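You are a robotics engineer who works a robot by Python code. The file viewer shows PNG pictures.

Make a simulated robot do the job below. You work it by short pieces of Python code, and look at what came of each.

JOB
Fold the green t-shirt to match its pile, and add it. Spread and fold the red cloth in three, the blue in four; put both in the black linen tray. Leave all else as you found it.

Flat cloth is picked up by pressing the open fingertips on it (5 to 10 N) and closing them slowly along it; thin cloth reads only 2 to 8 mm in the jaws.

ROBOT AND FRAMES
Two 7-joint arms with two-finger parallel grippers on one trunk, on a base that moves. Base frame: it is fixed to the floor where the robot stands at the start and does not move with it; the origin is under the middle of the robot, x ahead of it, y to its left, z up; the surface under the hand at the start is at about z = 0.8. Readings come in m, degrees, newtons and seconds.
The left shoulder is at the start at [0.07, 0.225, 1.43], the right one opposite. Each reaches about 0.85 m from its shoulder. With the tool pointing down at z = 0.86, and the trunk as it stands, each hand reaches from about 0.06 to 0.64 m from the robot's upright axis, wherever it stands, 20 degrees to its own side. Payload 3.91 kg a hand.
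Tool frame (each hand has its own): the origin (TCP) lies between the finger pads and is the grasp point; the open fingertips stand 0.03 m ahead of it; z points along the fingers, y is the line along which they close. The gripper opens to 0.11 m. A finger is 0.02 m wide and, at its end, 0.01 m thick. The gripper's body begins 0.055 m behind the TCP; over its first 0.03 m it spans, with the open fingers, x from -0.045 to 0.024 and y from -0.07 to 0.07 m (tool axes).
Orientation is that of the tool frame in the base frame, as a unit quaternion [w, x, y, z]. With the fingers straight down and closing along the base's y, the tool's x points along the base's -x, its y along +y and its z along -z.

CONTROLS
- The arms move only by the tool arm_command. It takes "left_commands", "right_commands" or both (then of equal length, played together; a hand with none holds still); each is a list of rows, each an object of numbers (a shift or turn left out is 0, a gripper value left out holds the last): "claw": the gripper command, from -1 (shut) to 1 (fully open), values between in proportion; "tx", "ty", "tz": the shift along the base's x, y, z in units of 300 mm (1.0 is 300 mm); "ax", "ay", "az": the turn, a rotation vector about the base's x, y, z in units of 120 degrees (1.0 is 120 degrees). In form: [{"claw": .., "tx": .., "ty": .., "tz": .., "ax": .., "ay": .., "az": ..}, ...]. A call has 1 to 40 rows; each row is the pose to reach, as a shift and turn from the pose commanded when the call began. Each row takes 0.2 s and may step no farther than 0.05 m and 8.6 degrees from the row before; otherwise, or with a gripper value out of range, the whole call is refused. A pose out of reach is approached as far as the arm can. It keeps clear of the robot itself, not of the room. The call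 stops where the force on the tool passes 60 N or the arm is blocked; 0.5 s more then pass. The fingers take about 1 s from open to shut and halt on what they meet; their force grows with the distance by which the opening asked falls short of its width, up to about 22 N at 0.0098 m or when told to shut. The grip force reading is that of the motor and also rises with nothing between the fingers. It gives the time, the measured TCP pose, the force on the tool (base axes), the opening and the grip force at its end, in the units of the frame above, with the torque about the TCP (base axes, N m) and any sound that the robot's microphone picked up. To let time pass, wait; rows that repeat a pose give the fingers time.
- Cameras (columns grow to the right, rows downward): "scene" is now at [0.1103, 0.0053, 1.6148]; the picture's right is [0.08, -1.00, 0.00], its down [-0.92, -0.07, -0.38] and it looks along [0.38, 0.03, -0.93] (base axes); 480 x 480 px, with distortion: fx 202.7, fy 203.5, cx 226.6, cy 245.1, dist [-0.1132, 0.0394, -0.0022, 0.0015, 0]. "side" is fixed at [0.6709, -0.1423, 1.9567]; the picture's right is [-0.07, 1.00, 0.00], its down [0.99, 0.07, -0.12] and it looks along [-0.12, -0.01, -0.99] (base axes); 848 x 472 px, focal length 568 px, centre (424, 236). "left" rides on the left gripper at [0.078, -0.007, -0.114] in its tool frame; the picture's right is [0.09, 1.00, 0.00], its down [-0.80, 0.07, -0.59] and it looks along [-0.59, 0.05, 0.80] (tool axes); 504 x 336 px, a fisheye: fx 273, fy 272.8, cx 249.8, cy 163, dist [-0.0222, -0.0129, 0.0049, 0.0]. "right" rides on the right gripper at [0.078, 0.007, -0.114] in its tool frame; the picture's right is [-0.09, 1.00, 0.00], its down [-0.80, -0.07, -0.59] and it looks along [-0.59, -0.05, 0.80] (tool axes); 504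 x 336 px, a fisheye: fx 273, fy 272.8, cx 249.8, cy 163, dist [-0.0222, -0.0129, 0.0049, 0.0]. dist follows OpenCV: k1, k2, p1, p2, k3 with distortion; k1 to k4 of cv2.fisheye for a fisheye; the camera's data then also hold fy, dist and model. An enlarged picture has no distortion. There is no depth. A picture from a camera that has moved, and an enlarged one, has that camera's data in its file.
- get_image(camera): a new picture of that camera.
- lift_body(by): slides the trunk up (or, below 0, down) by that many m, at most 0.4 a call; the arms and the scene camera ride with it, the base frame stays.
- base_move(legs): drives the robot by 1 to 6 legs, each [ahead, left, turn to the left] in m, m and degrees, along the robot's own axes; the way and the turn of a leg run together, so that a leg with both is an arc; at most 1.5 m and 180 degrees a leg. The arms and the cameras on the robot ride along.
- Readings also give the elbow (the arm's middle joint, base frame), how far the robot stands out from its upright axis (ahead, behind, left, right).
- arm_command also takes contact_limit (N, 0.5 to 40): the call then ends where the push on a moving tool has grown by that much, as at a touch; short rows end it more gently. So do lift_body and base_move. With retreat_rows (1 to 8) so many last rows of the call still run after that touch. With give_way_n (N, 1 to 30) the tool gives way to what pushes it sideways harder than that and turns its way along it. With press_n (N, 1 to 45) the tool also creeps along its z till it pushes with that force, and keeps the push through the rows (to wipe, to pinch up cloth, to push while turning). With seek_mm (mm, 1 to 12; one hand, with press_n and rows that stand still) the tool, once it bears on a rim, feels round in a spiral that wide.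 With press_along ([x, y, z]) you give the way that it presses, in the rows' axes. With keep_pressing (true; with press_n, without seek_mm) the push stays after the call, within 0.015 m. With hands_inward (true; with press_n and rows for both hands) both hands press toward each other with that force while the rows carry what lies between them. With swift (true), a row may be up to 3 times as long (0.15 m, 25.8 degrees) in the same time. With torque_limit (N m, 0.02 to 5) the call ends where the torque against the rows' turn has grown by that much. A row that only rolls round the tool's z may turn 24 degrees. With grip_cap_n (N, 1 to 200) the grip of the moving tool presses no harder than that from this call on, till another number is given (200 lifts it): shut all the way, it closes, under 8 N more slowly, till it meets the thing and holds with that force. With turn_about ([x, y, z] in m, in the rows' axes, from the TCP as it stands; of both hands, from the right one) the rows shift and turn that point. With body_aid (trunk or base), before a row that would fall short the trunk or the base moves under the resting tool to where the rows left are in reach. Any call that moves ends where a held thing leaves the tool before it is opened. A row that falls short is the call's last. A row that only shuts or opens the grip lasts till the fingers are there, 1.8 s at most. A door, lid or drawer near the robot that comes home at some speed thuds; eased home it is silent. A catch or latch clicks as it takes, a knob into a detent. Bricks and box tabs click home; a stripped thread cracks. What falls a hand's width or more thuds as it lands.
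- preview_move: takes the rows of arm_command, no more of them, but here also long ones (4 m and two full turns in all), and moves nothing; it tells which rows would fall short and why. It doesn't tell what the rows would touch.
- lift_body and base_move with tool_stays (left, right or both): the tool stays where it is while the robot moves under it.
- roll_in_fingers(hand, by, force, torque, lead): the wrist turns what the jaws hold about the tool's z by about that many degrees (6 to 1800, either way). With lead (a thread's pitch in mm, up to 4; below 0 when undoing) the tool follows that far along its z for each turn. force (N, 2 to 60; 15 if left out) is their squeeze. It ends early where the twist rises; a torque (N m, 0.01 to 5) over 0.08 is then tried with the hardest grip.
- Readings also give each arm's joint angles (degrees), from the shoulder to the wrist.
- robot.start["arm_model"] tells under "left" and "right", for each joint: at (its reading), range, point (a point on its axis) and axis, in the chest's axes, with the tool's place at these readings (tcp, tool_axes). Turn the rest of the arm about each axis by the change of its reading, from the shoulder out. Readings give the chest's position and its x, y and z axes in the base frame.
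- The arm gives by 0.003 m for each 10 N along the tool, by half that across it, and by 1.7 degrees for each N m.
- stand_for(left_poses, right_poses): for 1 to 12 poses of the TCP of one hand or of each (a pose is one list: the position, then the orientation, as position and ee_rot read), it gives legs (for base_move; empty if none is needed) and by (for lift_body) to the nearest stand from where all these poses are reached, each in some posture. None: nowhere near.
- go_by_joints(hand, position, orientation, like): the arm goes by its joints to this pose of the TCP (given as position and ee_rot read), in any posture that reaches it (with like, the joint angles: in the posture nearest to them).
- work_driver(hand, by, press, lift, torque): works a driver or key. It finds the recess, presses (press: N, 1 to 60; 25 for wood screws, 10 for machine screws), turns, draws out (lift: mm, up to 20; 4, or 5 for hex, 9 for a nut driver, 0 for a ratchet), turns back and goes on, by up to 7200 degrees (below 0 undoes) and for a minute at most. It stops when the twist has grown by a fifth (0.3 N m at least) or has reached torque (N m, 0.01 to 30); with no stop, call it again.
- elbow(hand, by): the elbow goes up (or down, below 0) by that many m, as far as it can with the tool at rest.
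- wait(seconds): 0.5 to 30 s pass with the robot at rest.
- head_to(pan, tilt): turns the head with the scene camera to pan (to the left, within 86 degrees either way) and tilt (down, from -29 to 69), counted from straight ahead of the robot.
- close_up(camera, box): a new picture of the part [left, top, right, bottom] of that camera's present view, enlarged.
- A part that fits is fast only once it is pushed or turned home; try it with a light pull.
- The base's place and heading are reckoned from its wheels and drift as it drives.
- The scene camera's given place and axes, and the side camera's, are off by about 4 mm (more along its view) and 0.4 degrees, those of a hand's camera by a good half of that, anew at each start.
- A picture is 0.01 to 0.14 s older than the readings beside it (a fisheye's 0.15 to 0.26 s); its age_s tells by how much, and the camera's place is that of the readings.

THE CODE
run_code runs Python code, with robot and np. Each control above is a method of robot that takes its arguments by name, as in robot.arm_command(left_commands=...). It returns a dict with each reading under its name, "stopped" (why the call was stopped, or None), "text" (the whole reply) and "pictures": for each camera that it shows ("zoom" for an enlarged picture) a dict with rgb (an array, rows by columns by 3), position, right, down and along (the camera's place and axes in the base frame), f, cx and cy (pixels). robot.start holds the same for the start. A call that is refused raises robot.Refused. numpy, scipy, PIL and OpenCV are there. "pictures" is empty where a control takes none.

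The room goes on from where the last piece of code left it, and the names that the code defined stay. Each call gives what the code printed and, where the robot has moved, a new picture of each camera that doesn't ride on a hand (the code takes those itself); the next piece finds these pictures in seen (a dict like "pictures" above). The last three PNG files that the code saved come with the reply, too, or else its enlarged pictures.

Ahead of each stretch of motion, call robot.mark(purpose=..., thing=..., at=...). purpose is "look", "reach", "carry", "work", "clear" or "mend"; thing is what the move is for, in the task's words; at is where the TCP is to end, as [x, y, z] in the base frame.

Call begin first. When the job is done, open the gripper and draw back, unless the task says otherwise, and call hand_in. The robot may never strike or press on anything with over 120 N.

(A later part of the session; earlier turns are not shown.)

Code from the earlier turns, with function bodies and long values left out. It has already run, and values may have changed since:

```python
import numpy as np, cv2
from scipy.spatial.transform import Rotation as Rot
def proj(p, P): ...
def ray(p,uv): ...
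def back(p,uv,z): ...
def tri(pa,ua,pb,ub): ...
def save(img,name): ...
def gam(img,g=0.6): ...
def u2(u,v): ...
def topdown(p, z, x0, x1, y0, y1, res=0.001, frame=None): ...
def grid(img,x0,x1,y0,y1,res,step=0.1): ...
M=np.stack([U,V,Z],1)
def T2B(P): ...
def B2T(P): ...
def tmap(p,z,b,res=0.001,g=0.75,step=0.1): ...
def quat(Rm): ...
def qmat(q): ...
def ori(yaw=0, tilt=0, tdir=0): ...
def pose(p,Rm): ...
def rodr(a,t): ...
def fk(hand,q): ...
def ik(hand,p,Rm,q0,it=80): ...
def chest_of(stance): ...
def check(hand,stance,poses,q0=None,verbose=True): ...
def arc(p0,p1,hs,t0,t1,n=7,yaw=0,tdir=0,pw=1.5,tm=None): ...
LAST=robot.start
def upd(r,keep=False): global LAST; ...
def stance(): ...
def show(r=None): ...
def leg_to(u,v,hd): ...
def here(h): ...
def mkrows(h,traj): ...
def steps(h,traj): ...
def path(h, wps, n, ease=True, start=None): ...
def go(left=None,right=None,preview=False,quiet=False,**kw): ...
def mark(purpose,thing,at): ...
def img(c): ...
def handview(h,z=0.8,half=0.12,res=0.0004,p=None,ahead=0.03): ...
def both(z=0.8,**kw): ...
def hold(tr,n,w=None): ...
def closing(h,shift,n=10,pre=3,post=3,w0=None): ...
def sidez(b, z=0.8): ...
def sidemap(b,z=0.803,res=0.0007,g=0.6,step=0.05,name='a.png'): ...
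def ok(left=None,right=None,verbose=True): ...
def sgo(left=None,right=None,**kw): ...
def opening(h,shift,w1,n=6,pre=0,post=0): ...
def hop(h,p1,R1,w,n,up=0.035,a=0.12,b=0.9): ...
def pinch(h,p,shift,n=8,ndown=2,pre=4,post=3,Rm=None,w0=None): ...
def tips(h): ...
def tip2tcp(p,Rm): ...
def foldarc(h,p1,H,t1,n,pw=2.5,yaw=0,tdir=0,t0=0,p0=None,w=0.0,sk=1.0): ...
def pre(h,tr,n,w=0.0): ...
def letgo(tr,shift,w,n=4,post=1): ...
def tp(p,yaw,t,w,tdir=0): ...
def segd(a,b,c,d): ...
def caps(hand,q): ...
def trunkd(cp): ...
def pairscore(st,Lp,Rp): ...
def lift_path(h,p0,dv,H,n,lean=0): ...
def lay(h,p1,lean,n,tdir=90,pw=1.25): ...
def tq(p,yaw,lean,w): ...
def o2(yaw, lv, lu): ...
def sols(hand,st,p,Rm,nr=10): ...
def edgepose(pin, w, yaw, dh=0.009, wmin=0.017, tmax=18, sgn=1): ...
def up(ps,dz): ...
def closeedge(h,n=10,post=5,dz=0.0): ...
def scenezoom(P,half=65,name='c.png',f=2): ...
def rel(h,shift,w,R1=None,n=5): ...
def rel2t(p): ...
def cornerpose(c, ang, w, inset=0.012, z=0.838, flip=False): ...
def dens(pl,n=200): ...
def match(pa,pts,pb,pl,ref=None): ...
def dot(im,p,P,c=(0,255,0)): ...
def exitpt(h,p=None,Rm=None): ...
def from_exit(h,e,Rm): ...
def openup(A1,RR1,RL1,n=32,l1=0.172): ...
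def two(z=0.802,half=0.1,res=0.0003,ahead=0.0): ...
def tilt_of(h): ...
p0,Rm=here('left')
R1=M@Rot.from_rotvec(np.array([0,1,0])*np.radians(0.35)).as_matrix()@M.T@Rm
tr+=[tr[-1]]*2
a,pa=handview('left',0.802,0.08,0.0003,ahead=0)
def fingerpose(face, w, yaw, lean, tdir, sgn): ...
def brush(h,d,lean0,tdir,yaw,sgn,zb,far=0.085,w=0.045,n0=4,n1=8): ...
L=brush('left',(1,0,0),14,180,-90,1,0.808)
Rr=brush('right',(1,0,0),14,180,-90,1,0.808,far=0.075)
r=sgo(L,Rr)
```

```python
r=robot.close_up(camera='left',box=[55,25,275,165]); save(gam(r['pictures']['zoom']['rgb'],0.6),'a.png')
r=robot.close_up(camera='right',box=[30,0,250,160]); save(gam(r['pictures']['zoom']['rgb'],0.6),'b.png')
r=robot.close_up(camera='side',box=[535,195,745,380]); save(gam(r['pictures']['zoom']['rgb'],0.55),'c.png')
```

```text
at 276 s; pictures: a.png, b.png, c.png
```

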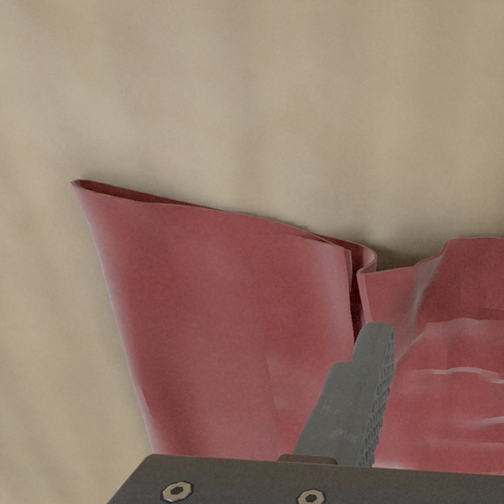

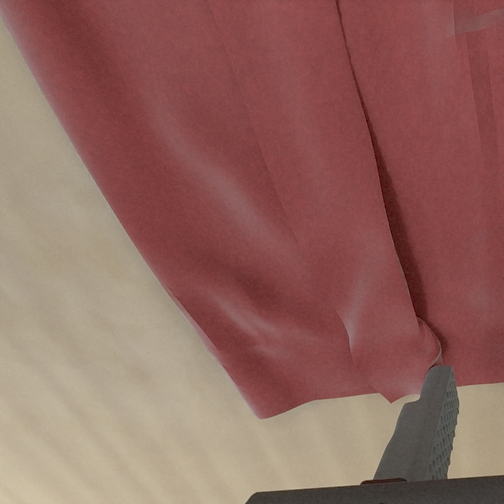

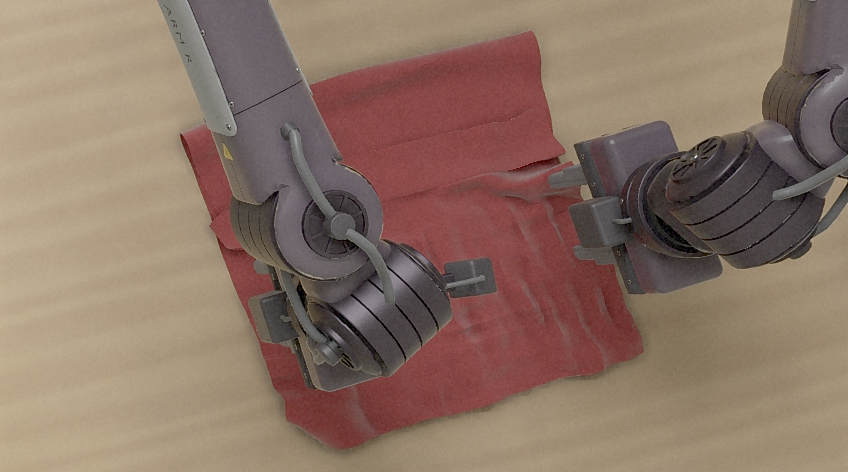

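```python
HL=np.array([0.550,0.153,0.864]); HR=np.array([0.547,-0.083,0.864])
L=path('left',[(HL+np.array([0.05,0,0.008]),None,0.044),(HL,ori(-90,1.5,0),0.044)],7)
Rr=path('right',[(HR+np.array([0.05,0,0.008]),None,0.044),(HR,ori(-90,1.5,0),0.044)],7)
mark('mend','red cloth',HR)
r=sgo(L,Rr)
pa,pb=two(0.805,0.1,0.0003,0.02)
sidemap((0.4,0.88,-0.18,0.3),z=0.805,res=0.0007,name='c.png')
```

```text
t 278.0 stopped: None stance [ 0.108  0.052 -0.431  1.415]
  left [0.5493 0.1534 0.8648] z [ 0.02  0.01 -1.  ] y [1.   0.   0.02] open 0.0451 gf 0.1 F [ 2.1  0.5 -0.2] q [ 12   8 -23  76 -55 -76 -14] el [0.26 0.31 1.13]
  right [ 0.5468 -0.0832  0.8642] z [ 0.03 -0.01 -1.  ] y [1.   0.   0.03] open 0.0451 gf 0.0 F [ 1.8 -1.1  0.7] q [  0   3 -14  84 -14 -82 117] el [ 0.2  -0.18  1.12]
left joints allow a turn about the tool's z of: [250.0, -200.0]
right joints allow a turn about the tool's z of: [110.0, -360.0]
at 278 s; pictures: scene, side, a.png, b.png, c.png
```

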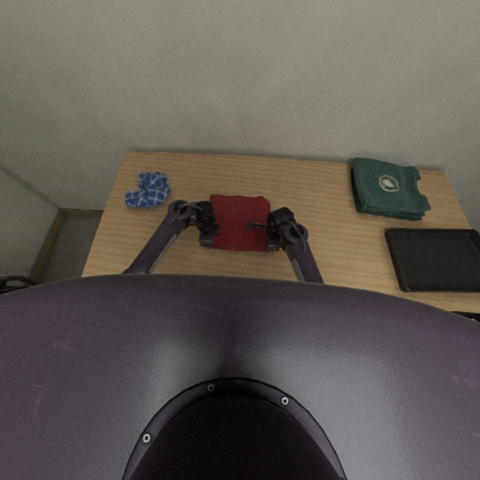

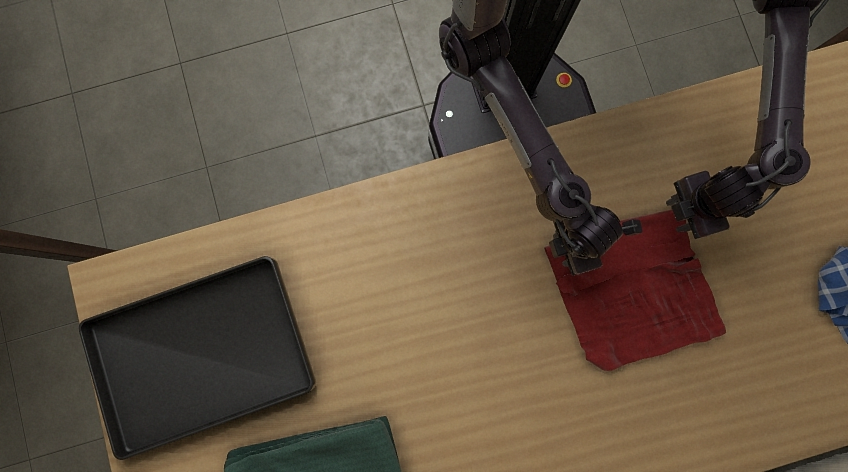

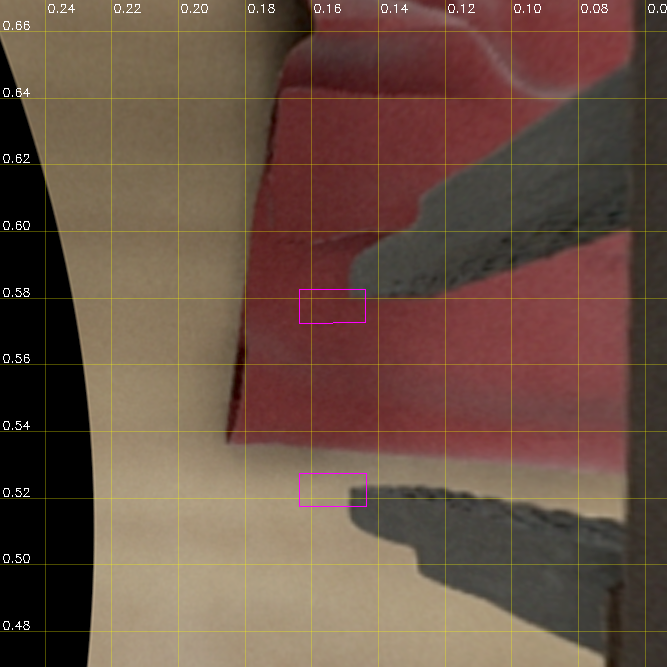

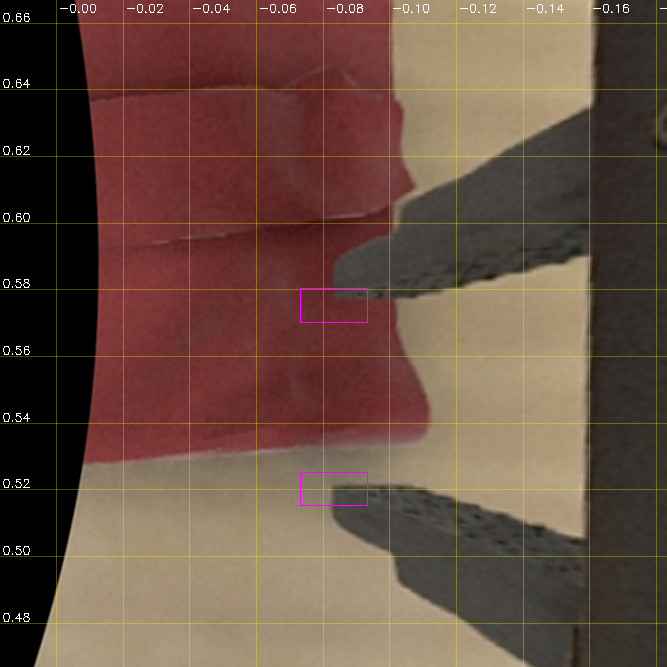

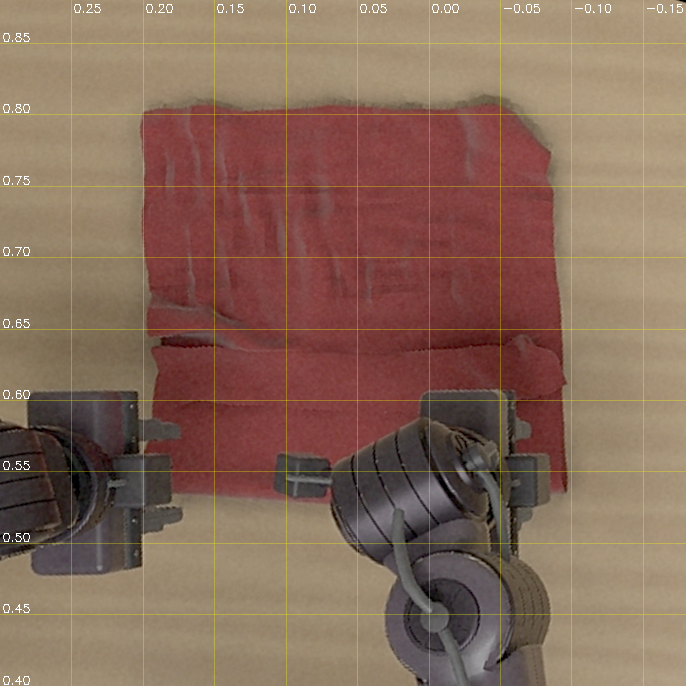

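```python
L=pinch('left',(0.551,0.158,0.839),(0.019,0,0),n=8,ndown=3,pre=3,post=4,Rm=ori(-90,1.3,0),w0=0.045)
Rr=pinch('right',(0.549,-0.084,0.839),(0.019,0,0),n=8,ndown=3,pre=3,post=4,Rm=ori(-90,1.3,0),w0=0.045)
mark('mend','red cloth',(0.568,-0.084,0.833))
r=sgo(L,Rr,press_n=7)
save(np.vstack([gam(img('left')['rgb'],0.7),gam(img('right')['rgb'],0.7)]),'b.png')
sidemap((0.4,0.88,-0.18,0.3),z=0.805,res=0.0007,name='a.png')
```

```text
left off the last row by 0.0064
   right off the last row by 0.0068
t 281.8 stopped: None stance [ 0.108  0.052 -0.431  1.415]
  left [0.5696 0.1574 0.8326] z [ 0.02  0.01 -1.  ] y [1.   0.   0.02] open 0.0 gf 6.7 F [0.6 0.3 6.5] q [ 18  10 -29  64 -48 -68 -18] el [0.29 0.32 1.14]
  right [ 0.5678 -0.0846  0.8322] z [ 0.03 -0.01 -1.  ] y [1.   0.   0.03] open 0.0084 gf 3.4 F [-2.6 -1.7  7.6] q [  6   2 -15  73 -12 -76 116] el [ 0.23 -0.18  1.12]
left joints allow a turn about the tool's z of: [240.0, -160.0]
right joints allow a turn about the tool's z of: [80.0, -360.0]
at 282 s; pictures: scene, side, b.png, a.png
```

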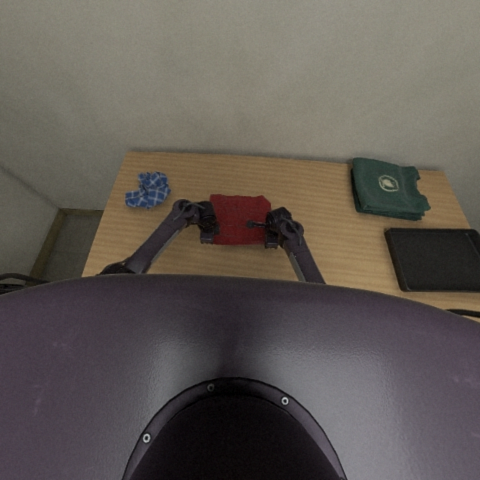

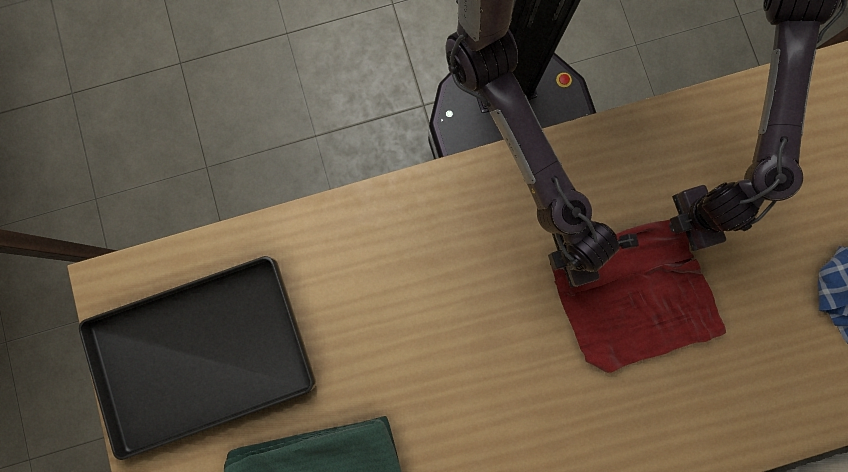

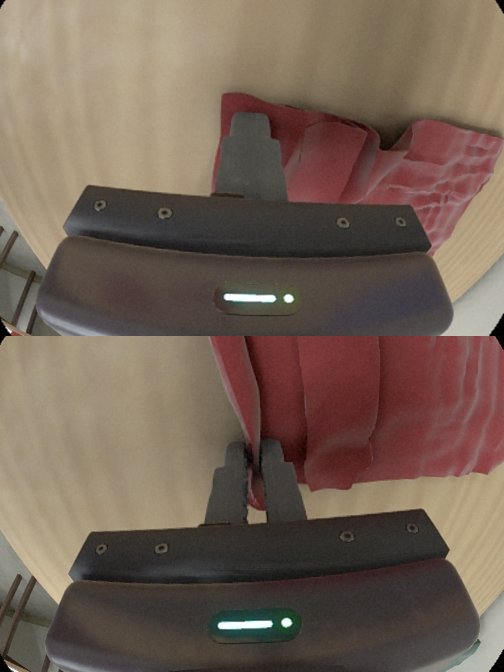

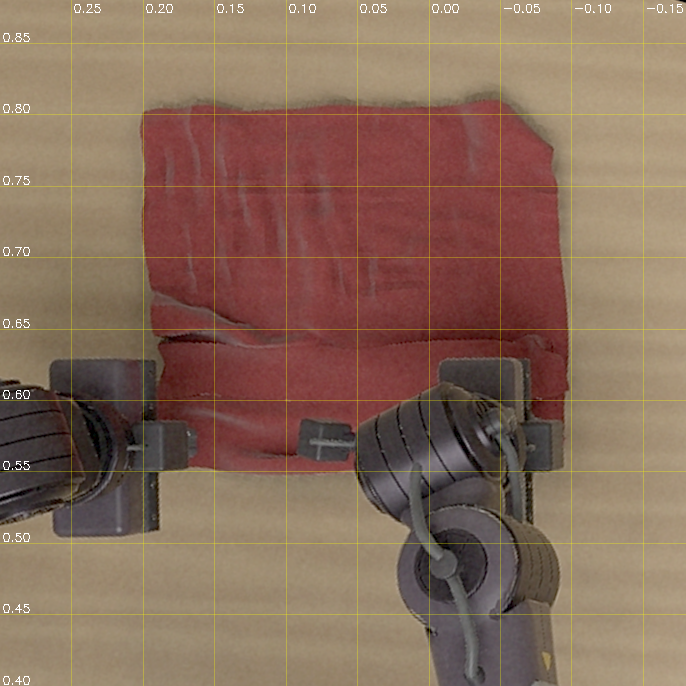

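```python
r=robot.close_up(camera='left',box=[200,70,400,220]); save(gam(r['pictures']['zoom']['rgb'],0.6),'b.png')
a,pa=handview('left',0.804,0.08,0.0002,ahead=0.03); save(a,'a.png')
r=robot.close_up(camera='side',box=[630,195,720,275]); save(gam(r['pictures']['zoom']['rgb'],0.55),'c.png')
print(tilt_of('left'),M.T@LAST['left_ft_torque'])
```

```text
(np.float64(0.8831556679055843), np.float64(0.3365598749484792)) [-0.3271  0.3862  0.01  ]
at 282 s; pictures: b.png, a.png, c.png
```

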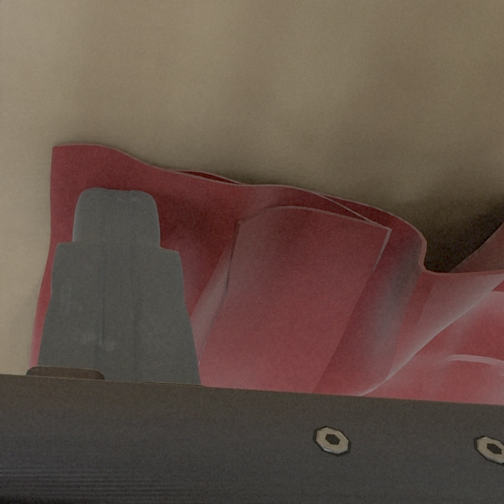

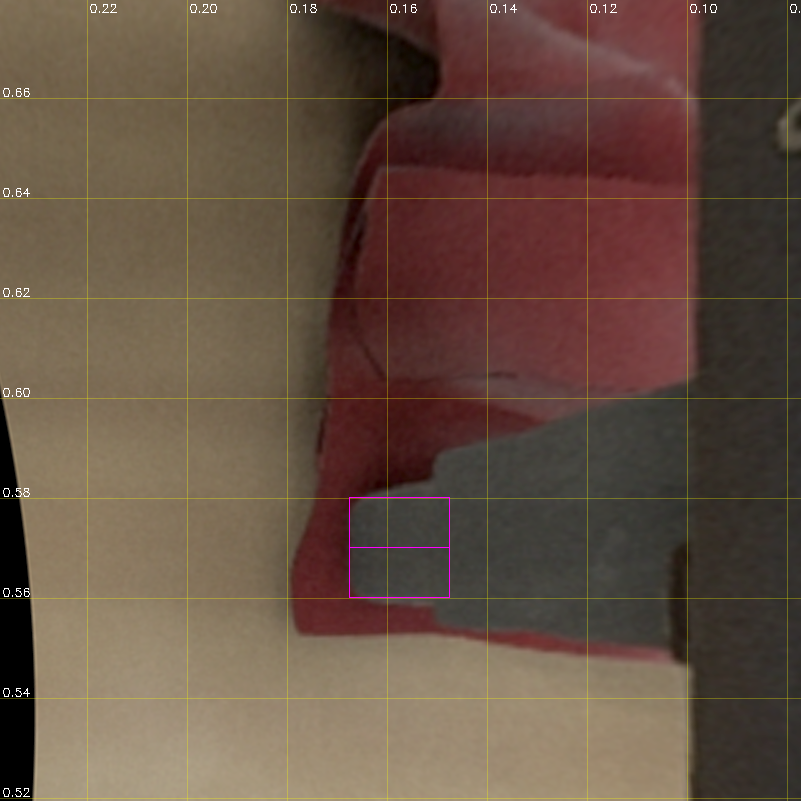

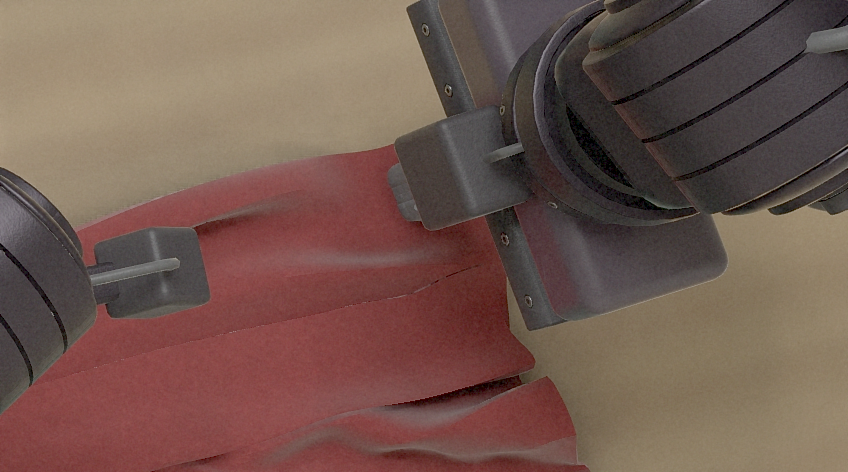

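```python
p0,Rm=here('left'); R1=ori(-90,0.0,0)
tr=[(p0+np.array([-0.014*i/3,0,0]),Rm,0.0) for i in (1,2,3)]; tr+=[tr[-1]]
c=np.array([0.5645,0.158,0.843])
tr+=[(tr[-1][0]+np.array([0,0,0.009]),Rm,0.0)]
tr+=path('left',[(c,R1,0.044)],3,start=tr[-1])
mark('mend','red cloth',c)
r=sgo(left=tr)
a,pa=handview('left',0.804,0.07,0.0002,ahead=0.02); save(a,'a.png'); print(tilt_of('left'),M.T@LAST['left_ft_torque'])
r=robot.close_up(camera='left',box=[170,70,370,220]); save(gam(r['pictures']['zoom']['rgb'],0.6),'b.png')
```

```text
t 284.5 stopped: None stance [ 0.108  0.052 -0.431  1.415]
  left [0.5655 0.1582 0.8404] z [ 0.  0. -1.] y [1. 0. 0.] open 0.0437 gf 0.0 F [0.8 0.5 1.1] q [ 16   9 -26  66 -50 -70 -17] el [0.28 0.32 1.13]
  right [ 0.5683 -0.0844  0.8322] z [ 0.03 -0.01 -1.  ] y [1.   0.   0.03] open 0.0084 gf 3.4 F [-2.2 -1.9  7.4] q [  6   2 -15  73 -12 -76 116] el [ 0.23 -0.18  1.12]
left joints allow a turn about the tool's z of: [240.0, -170.0]
(np.float64(0.18800795333045214), np.float64(0.13114689051659537)) [-0.5286  0.0979 -0.01  ]
at 285 s; pictures: scene, side, a.png, b.png
```

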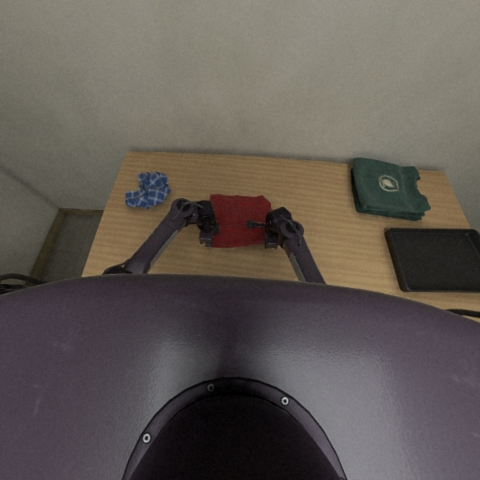

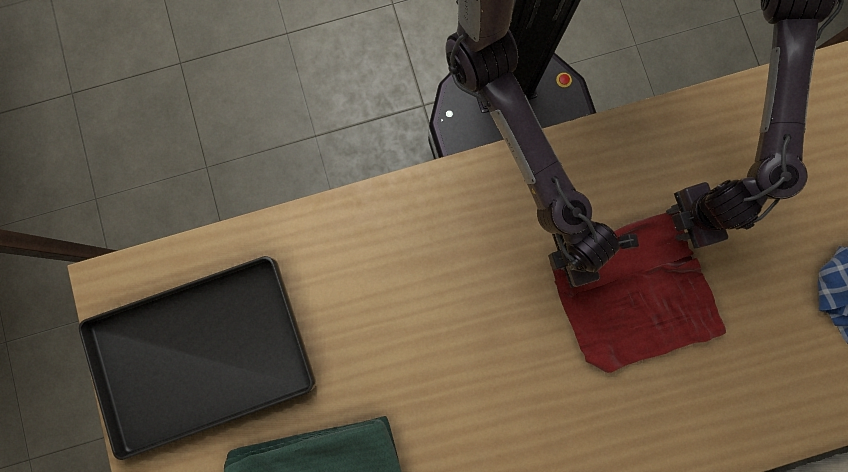

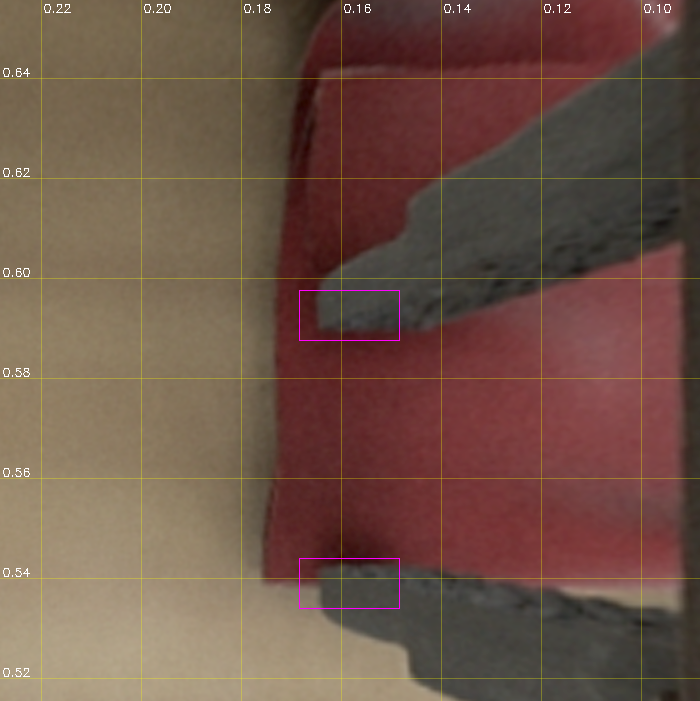

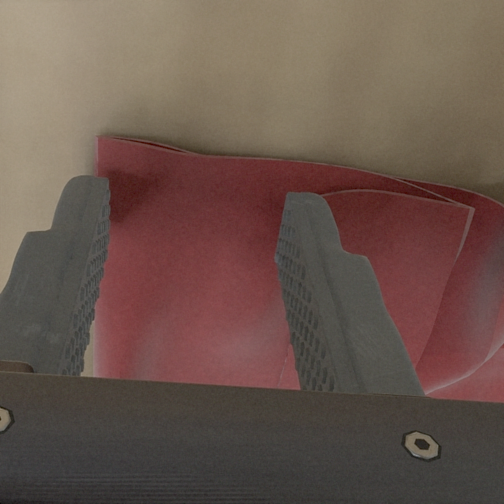

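```python
def turn_about_x(Rm,deg):
    # raises the +y finger by turning about the tool's x
    Rt=M.T@Rm; ax=np.cross(Rt[:,1],[0,0,1]); ax/=np.linalg.norm(ax)
    return M@Rot.from_rotvec(ax*np.radians(deg)).as_matrix()@Rt
def tq_x(h):
    Rt=M.T@qmat(LAST[h+'_ee_rot']); ax=np.cross(Rt[:,1],[0,0,1]); ax/=np.linalg.norm(ax)
    return float((M.T@np.array(LAST[h+'_ft_torque']))@ax)   # >0: the +y finger is pushed up harder
t0=tq_x('left'); p0=B2T(LAST['left_position']); Rm=qmat(LAST['left_ee_rot'])
R1=turn_about_x(here('left')[1],-0.45)
p1=here('left')[0]+np.array([-0.0015,0,-0.004])
r=sgo(left=[(p1,R1,0.044)]*4,press_n=10,quiet=True)
d=tq_x('left')-t0; print('tilt',tilt_of('left'),'dtorque',d,'z',B2T(LAST['left_position']),LAST['left_ft_force'])
```

```text
tilt (np.float64(0.0940719042611651), np.float64(0.06542636403566818)) dtorque -0.033163489259736 z [0.5644 0.1581 0.833 ] [0.4, 1.0, 9.2]
at 286 s; pictures: scene, side
```

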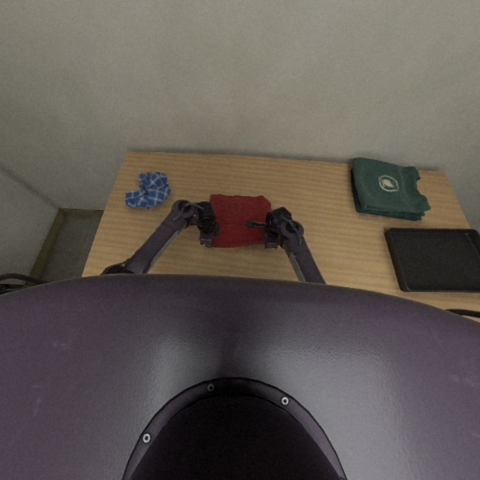

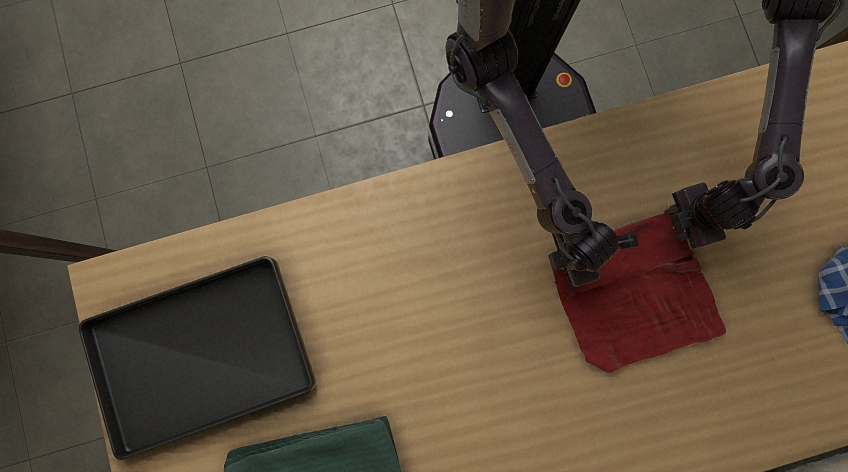

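```python
p0,Rm=here('left'); R1=turn_about_x(Rm,-0.08)
tr=[(p0,R1,0.044)]*2+[(p0+np.array([0.003,0,0])*i/9,R1,0.044*(1-i/9)) for i in range(1,10)]; tr+=[tr[-1]]*3
r=sgo(left=tr,press_n=10)
r=robot.close_up(camera='left',box=[170,60,370,220]); save(gam(r['pictures']['zoom']['rgb'],0.6),'b.png')
sidemap((0.4,0.88,-0.18,0.3),z=0.805,res=0.0007,name='a.png')
```

```text
left off the last row by 0.0009
t 289.4 stopped: None stance [ 0.108  0.052 -0.431  1.415]
  left [0.5676 0.1578 0.8338] z [ 0.   -0.01 -1.  ] y [1. 0. 0.] open 0.008 gf 16.8 F [ 1.9 -0.3  9.2] q [ 17   9 -27  64 -49 -68 -18] el [0.29 0.32 1.14]
  right [ 0.5681 -0.0845  0.8322] z [ 0.03 -0.   -1.  ] y [1.   0.   0.03] open 0.0084 gf 3.3 F [-0.8 -1.7  6.3] q [  6   2 -15  73 -12 -76 116] el [ 0.23 -0.18  1.12]
left joints allow a turn about the tool's z of: [240.0, -160.0]
at 289 s; pictures: scene, side, b.png, a.png
```

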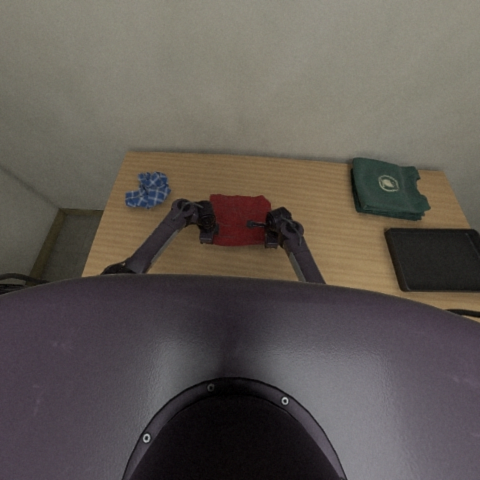

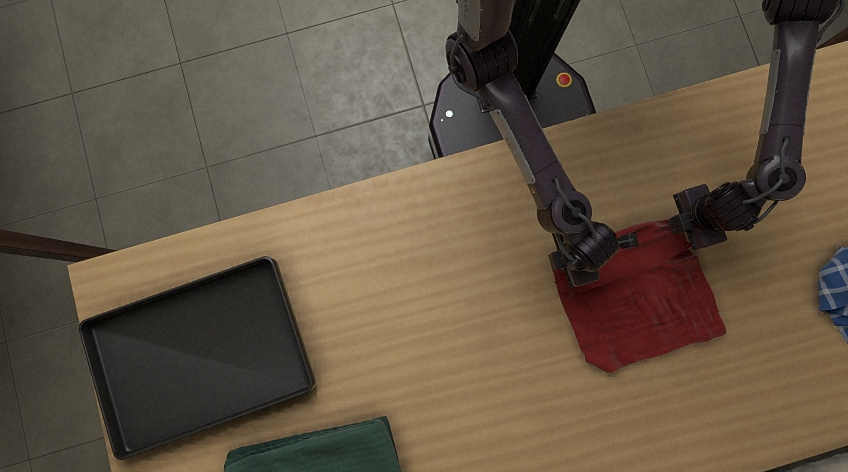

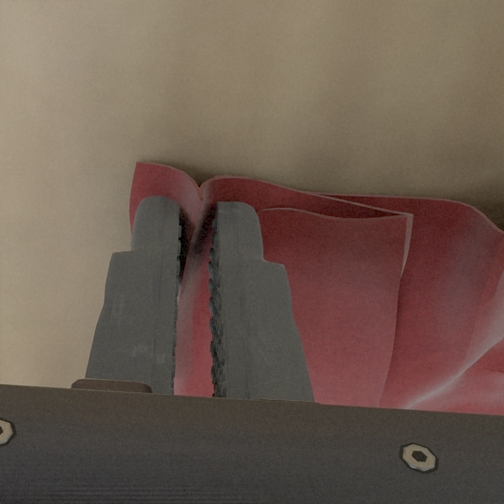

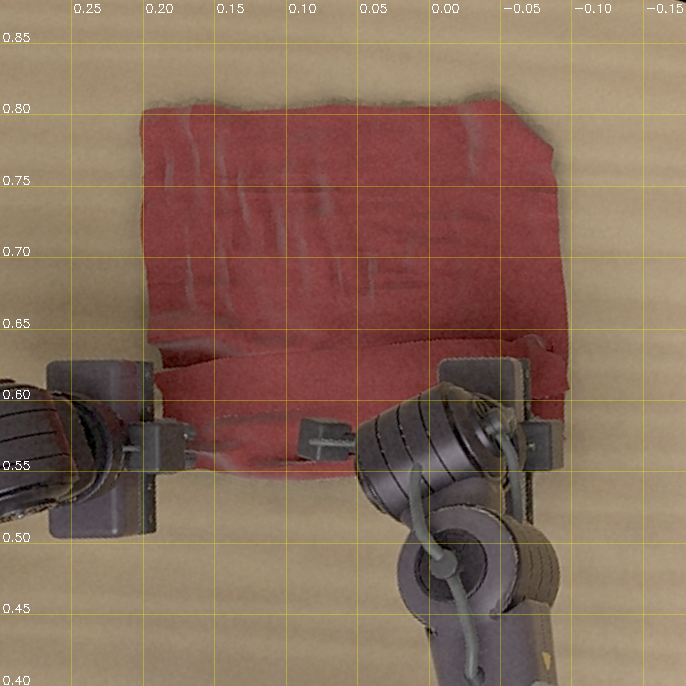

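```python
print(mkrows('right',[(here('right')[0],here('right')[1],0.0)]))
def pairpath(wps,n,half,yaw=-90,du=(0,0),w=0.0,ease=True,yawR=None):
    # wps: [(u,v,z of the fingertips' midpoint, lean toward +u)], starting from where the hands are
    out={}
    for h,s,d in (('left',1,du[0]),('right',-1,du[1])):
        W=[]
        for (u,v,z,ln) in wps:
            Rm=ori(yaw if (h=='left' or yawR is None) else yawR,ln,0); W.append((tip2tcp(np.array([u+d,v+s*half,z]),Rm),Rm,w))
        out[h]=path(h,W,n,ease)
    return out['left'],out['right']
for ln in (12,20,28):
    L,Rr=pairpath([(0.585,0.037,0.88,ln*0.2),(0.60,0.01,0.99,ln*0.6),(0.56,-0.09,1.08,ln*0.9),(0.50,-0.205,1.10,ln)],20,0.122)
    g=ok(L,Rr); print(ln,g)
    if g: break
```

```text
[{'tx': 0.0, 'ty': -4.625929269271486e-17, 'tz': 0.0, 'ax': 0.0, 'ay': 0.0, 'az': 0.0, 'claw': -1.0}]
right hand would fall short: row 18, 19, 20 (row 18: joint 6 at its end (1 is at the shoulder); short by 0.01 m and 0.0 degrees; another posture of the arm reaches the last pose; with body_aid the robot looks for a place from which the rows are in reach)
12 False
20 True
at 289 s; pictures: scene, side
```

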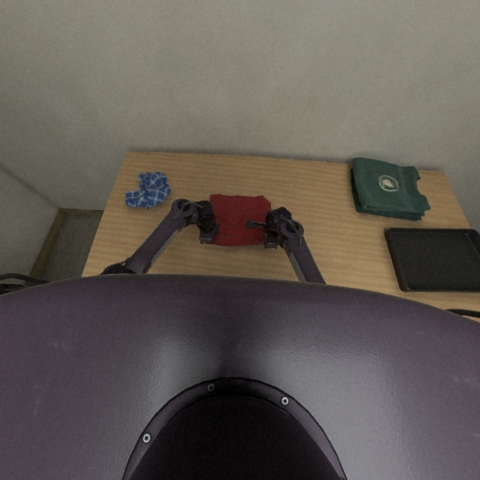

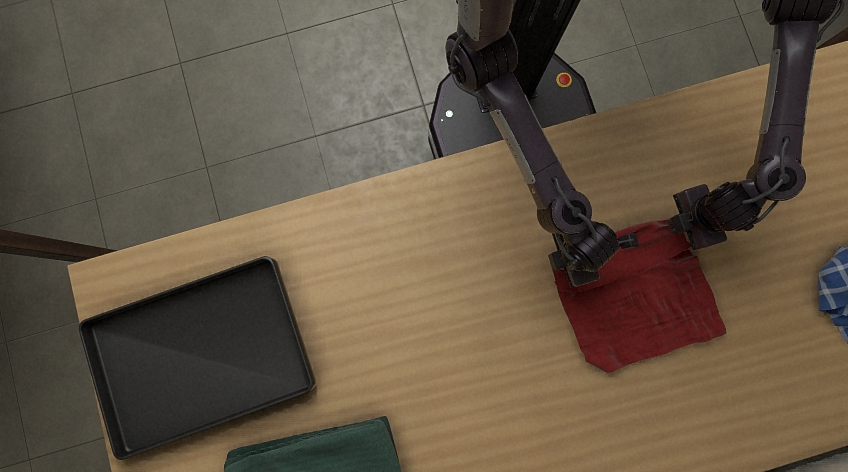

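```python
lift=[(0.585,0.037,0.88,4),(0.60,0.01,0.99,12),(0.55,-0.09,1.08,19),(0.47,-0.205,1.10,23)]
L,Rr=pairpath(lift+[(0.62,-0.205,0.92,10),(0.51,-0.205,0.815,15)],38,0.122,ease=False)
g=ok(L,Rr); print(g)
if g:
    L,Rr=pairpath(lift,20,0.122)
    mark('mend','red cloth',Rr[-1][0])
    r=sgo(L,Rr)
    r=robot.close_up(camera='side',box=[370,170,610,340]); save(gam(r['pictures']['zoom']['rgb'],0.55),'a.png'); Z2=r['pictures']['zoom']
    PL=img('left');PR=img('right')
    save(np.vstack([gam(PL['rgb'],0.7),gam(PR['rgb'],0.7)]),'b.png')
    r=robot.close_up(camera='scene',box=[230,180,380,330]); save(gam(r['pictures']['zoom']['rgb'],0.55),'c.png'); Z1=r['pictures']['zoom']
```

```text
left hand would fall short: row 31, 32, 33, 34, 35, 36 (row 31: the arm would meet the robot's body; short by 0.02 m and 1.0 degrees; the last pose is in reach with the trunk moved by -0.3 m; with body_aid the robot looks for a place from which the rows are in reach)
right hand would fall short: row 37 (row 37: the arm would meet the robot's body; short by 0.026 m and 1.0 degrees; another posture of the arm reaches the last pose; with body_aid the robot looks for a place from which the rows are in reach)
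False
at 289 s; pictures: scene, side
```

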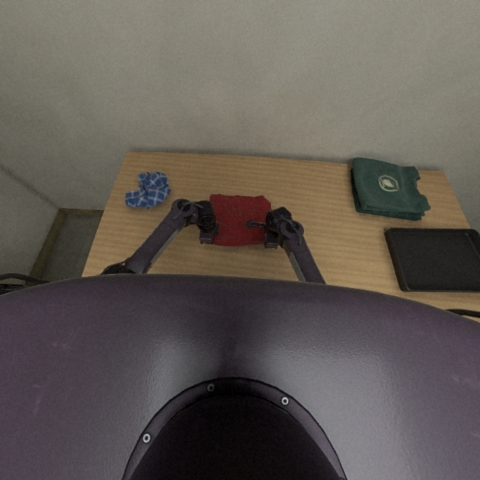

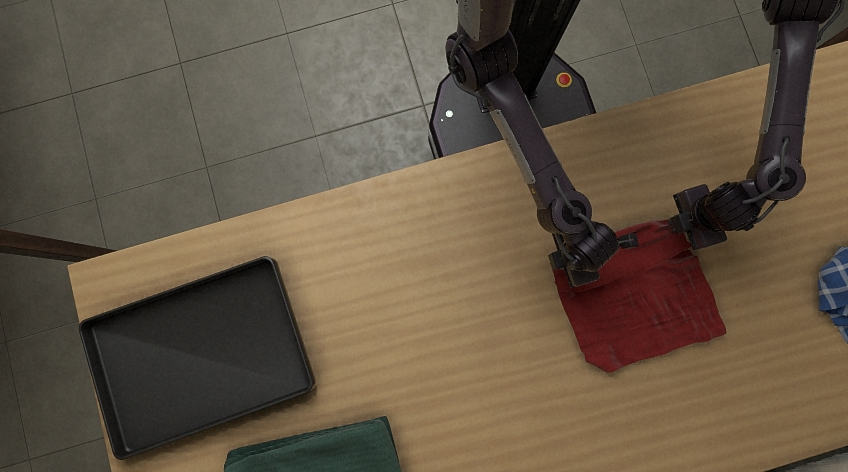

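```python
done=False
for vc in (-0.11,-0.08,-0.05):
    lift=[(0.585,0.037,0.88,4),(0.595,0.02,0.99,12),(0.55,(vc+0.02)/2,1.08,19),(0.48,vc,1.10,23)]
    L,Rr=pairpath(lift+[(0.64,vc,0.92,10),(0.52,vc,0.815,15)],38,0.122,ease=False)
    g=ok(L,Rr); print(vc,g)
    if g: break
if g:
    L,Rr=pairpath(lift,18,0.122)
    mark('mend','red cloth',Rr[-1][0])
    r=sgo(L,Rr)
    r=robot.close_up(camera='side',box=[440,140,700,320]); save(gam(r['pictures']['zoom']['rgb'],0.55),'a.png'); Z2=r['pictures']['zoom']
    PL=img('left');PR=img('right')
    save(np.vstack([gam(PL['rgb'],0.7),gam(PR['rgb'],0.7)]),'b.png')
    r=robot.close_up(camera='scene',box=[200,170,350,320]); save(gam(r['pictures']['zoom']['rgb'],0.55),'c.png'); Z1=r['pictures']['zoom']
```

```text
-0.11 True
   left off the last row by 0.0043
   right off the last row by 0.0034
t 296.7 stopped: None stance [ 0.108  0.052 -0.431  1.415]
  left [0.4672 0.0118 1.1235] z [ 0.38  0.01 -0.93] y [ 0.93 -0.    0.38] open 0.0042 gf 21.6 F [ 0.6 -1.7 -0.4] q [ 111   -4 -113  117  -71  -12  120] el [0.46 0.24 1.51]
  right [ 0.4674 -0.2324  1.1244] z [ 0.38 -0.01 -0.92] y [ 0.92 -0.    0.38] open 0.0028 gf 20.7 F [ 0.2 -1.6 -0.1] q [ -22   -5    9  144   16 -100   64] el [ 0.09 -0.15  1.13]
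left joints allow a turn about the tool's z of: [150.0, -50.0]
right joints allow a turn about the tool's z of: [120.0, -40.0]
at 298 s; pictures: scene, side, a.png, b.png, c.png
```

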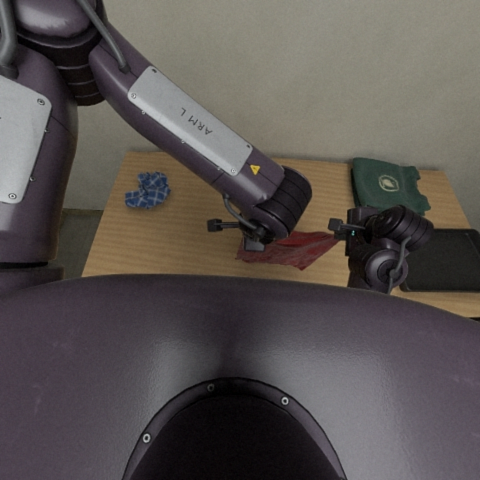

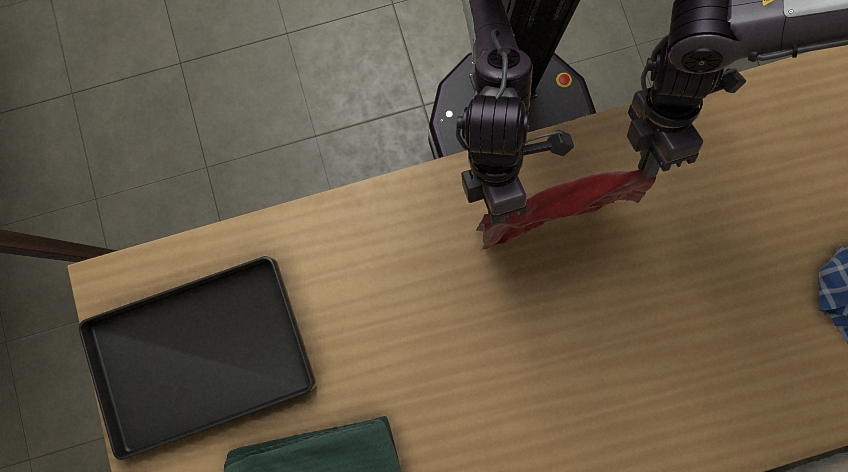

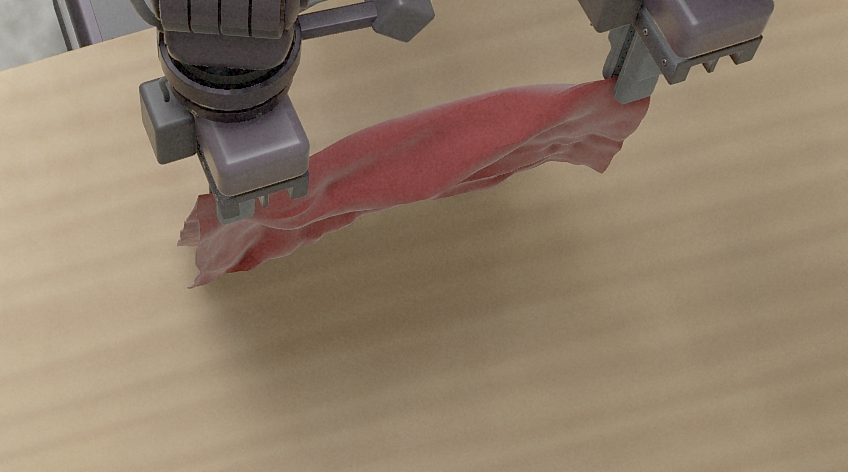

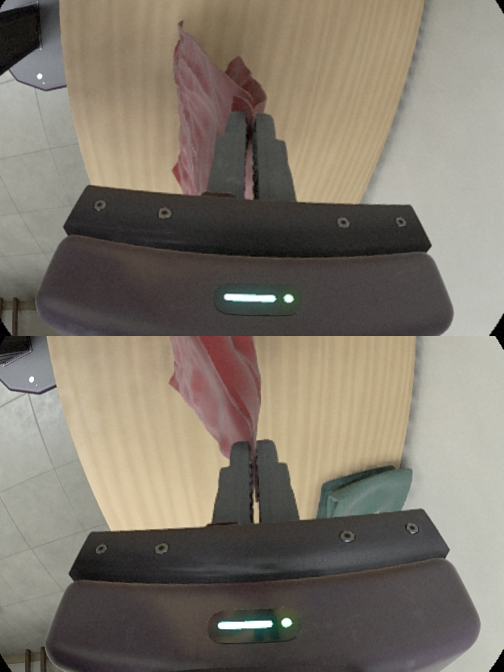

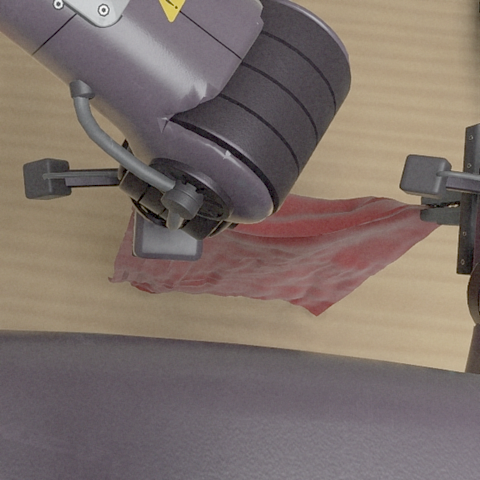

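```python
tl=B2T(LAST['left_position'])+0.03*(M.T@qmat(LAST['left_ee_rot']))[:,2]; tr_=B2T(LAST['right_position'])+0.03*(M.T@qmat(LAST['right_ee_rot']))[:,2]
print(tl,tr_,proj(Z2,T2B(tl)),proj(Z2,T2B(tr_)),proj(Z1,T2B(tr_)))
off=np.array([20,-3])
P,e=tri(PL,(240,56),Z2,np.array((604,172))-off); print('flap L',B2T(P),e)
P,e=tri(PL,(181,20),Z1,(110,281)); print('bottom L',B2T(P),e)
P,e=tri(PR,(168,45),Z1,(317,317)); print('bottom R',B2T(P),e)
P,e=tri(PR,(168,45),Z2,np.array((177,244))-off); print('bottom R',B2T(P),e)
P,e=tri(Z1,(317,317),Z2,np.array((177,244))-off); print('bottom R',B2T(P),e)
r=robot.close_up(camera='left',box=[150,0,320,170]); save(gam(r['pictures']['zoom']['rgb'],0.6),'a.png')
r=robot.close_up(camera='right',box=[150,0,320,170]); save(gam(r['pictures']['zoom']['rgb'],0.6),'b.png')
r=robot.close_up(camera='side',box=[470,190,560,260]); save(gam(r['pictures']['zoom']['rgb'],0.55),'c.png')
```

```text
[0.4786 0.0121 1.0957] [ 0.4789 -0.2325  1.0967] [604.1672  86.4044] [208.7457 202.0502] [424.6936 207.4692]
flap L [0.5158 0.0272 0.9828] 0.0059310023544962885
bottom L [0.4834 0.0414 0.8109] 0.00583075560077024
bottom R [ 0.4583 -0.2249  0.8191] 0.016699457721389935
bottom R [ 0.4657 -0.2299  0.7624] 0.007815554437579324
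bottom R [ 0.4628 -0.2379  0.7938] 0.007207294641686531
at 298 s; pictures: a.png, b.png, c.png
```

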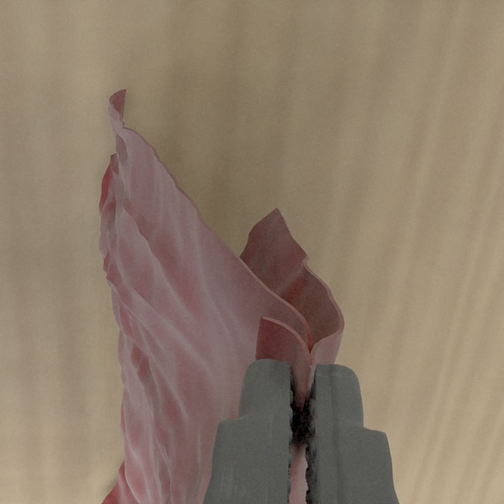

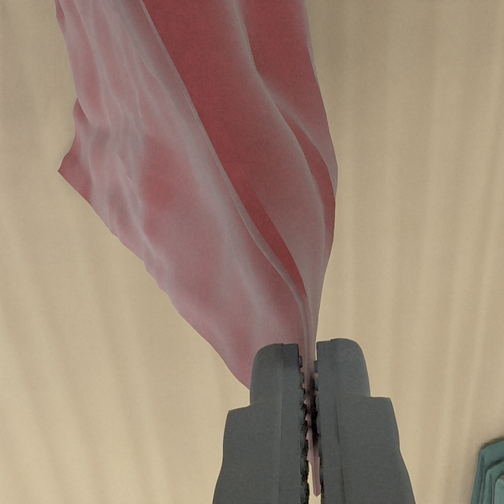

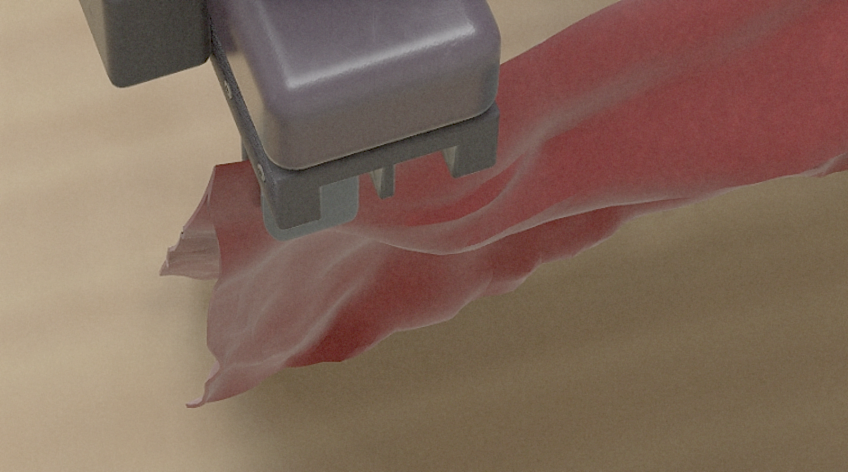

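```python
vc=-0.11
ph1=[(0.497,vc,1.078,22),(0.56,vc,1.015,17),(0.635,vc,0.94,11),(0.648,vc,0.926,10)]
L,Rr=pairpath(ph1+[(0.60,vc,0.91,12),(0.53,vc,0.86,18),(0.51,vc,0.82,22)],30,0.122,ease=False); print(ok(L,Rr))
L,Rr=pairpath(ph1,13,0.122)
mark('work','red cloth',Rr[-1][0])
r=sgo(L,Rr)
sidemap((0.38,0.8,-0.35,0.15),z=0.803,res=0.0006,name='a.png')
PL=img('left');PR=img('right')
save(np.vstack([gam(PL['rgb'],0.7),gam(PR['rgb'],0.7)]),'b.png')
save(tmap(img('scene'),0.803,(0.38,0.8,-0.35,0.15),0.0007,0.6,0.05),'c.png')
```

```text
True
t 301.5 stopped: None stance [ 0.108  0.052 -0.431  1.416]
  left [0.6432 0.013  0.9555] z [ 0.18  0.   -0.98] y [0.98 0.   0.18] open 0.0042 gf 22.3 F [ 2.2 -1.9  0.2] q [  82   -6 -123   60  -55   -1   71] el [0.47 0.23 1.36]
  right [ 0.6424 -0.232   0.9547] z [ 0.18  0.01 -0.98] y [ 0.98 -0.    0.18] open 0.0028 gf 20.3 F [ 0.5 -0.8 -0.9] q [ 10  -1   7  86  17 -86  66] el [ 0.25 -0.17  1.12]
left joints allow a turn about the tool's z of: [260.0, -220.0]
right joints allow a turn about the tool's z of: [110.0, -360.0]
at 302 s; pictures: scene, side, a.png, b.png, c.png
```

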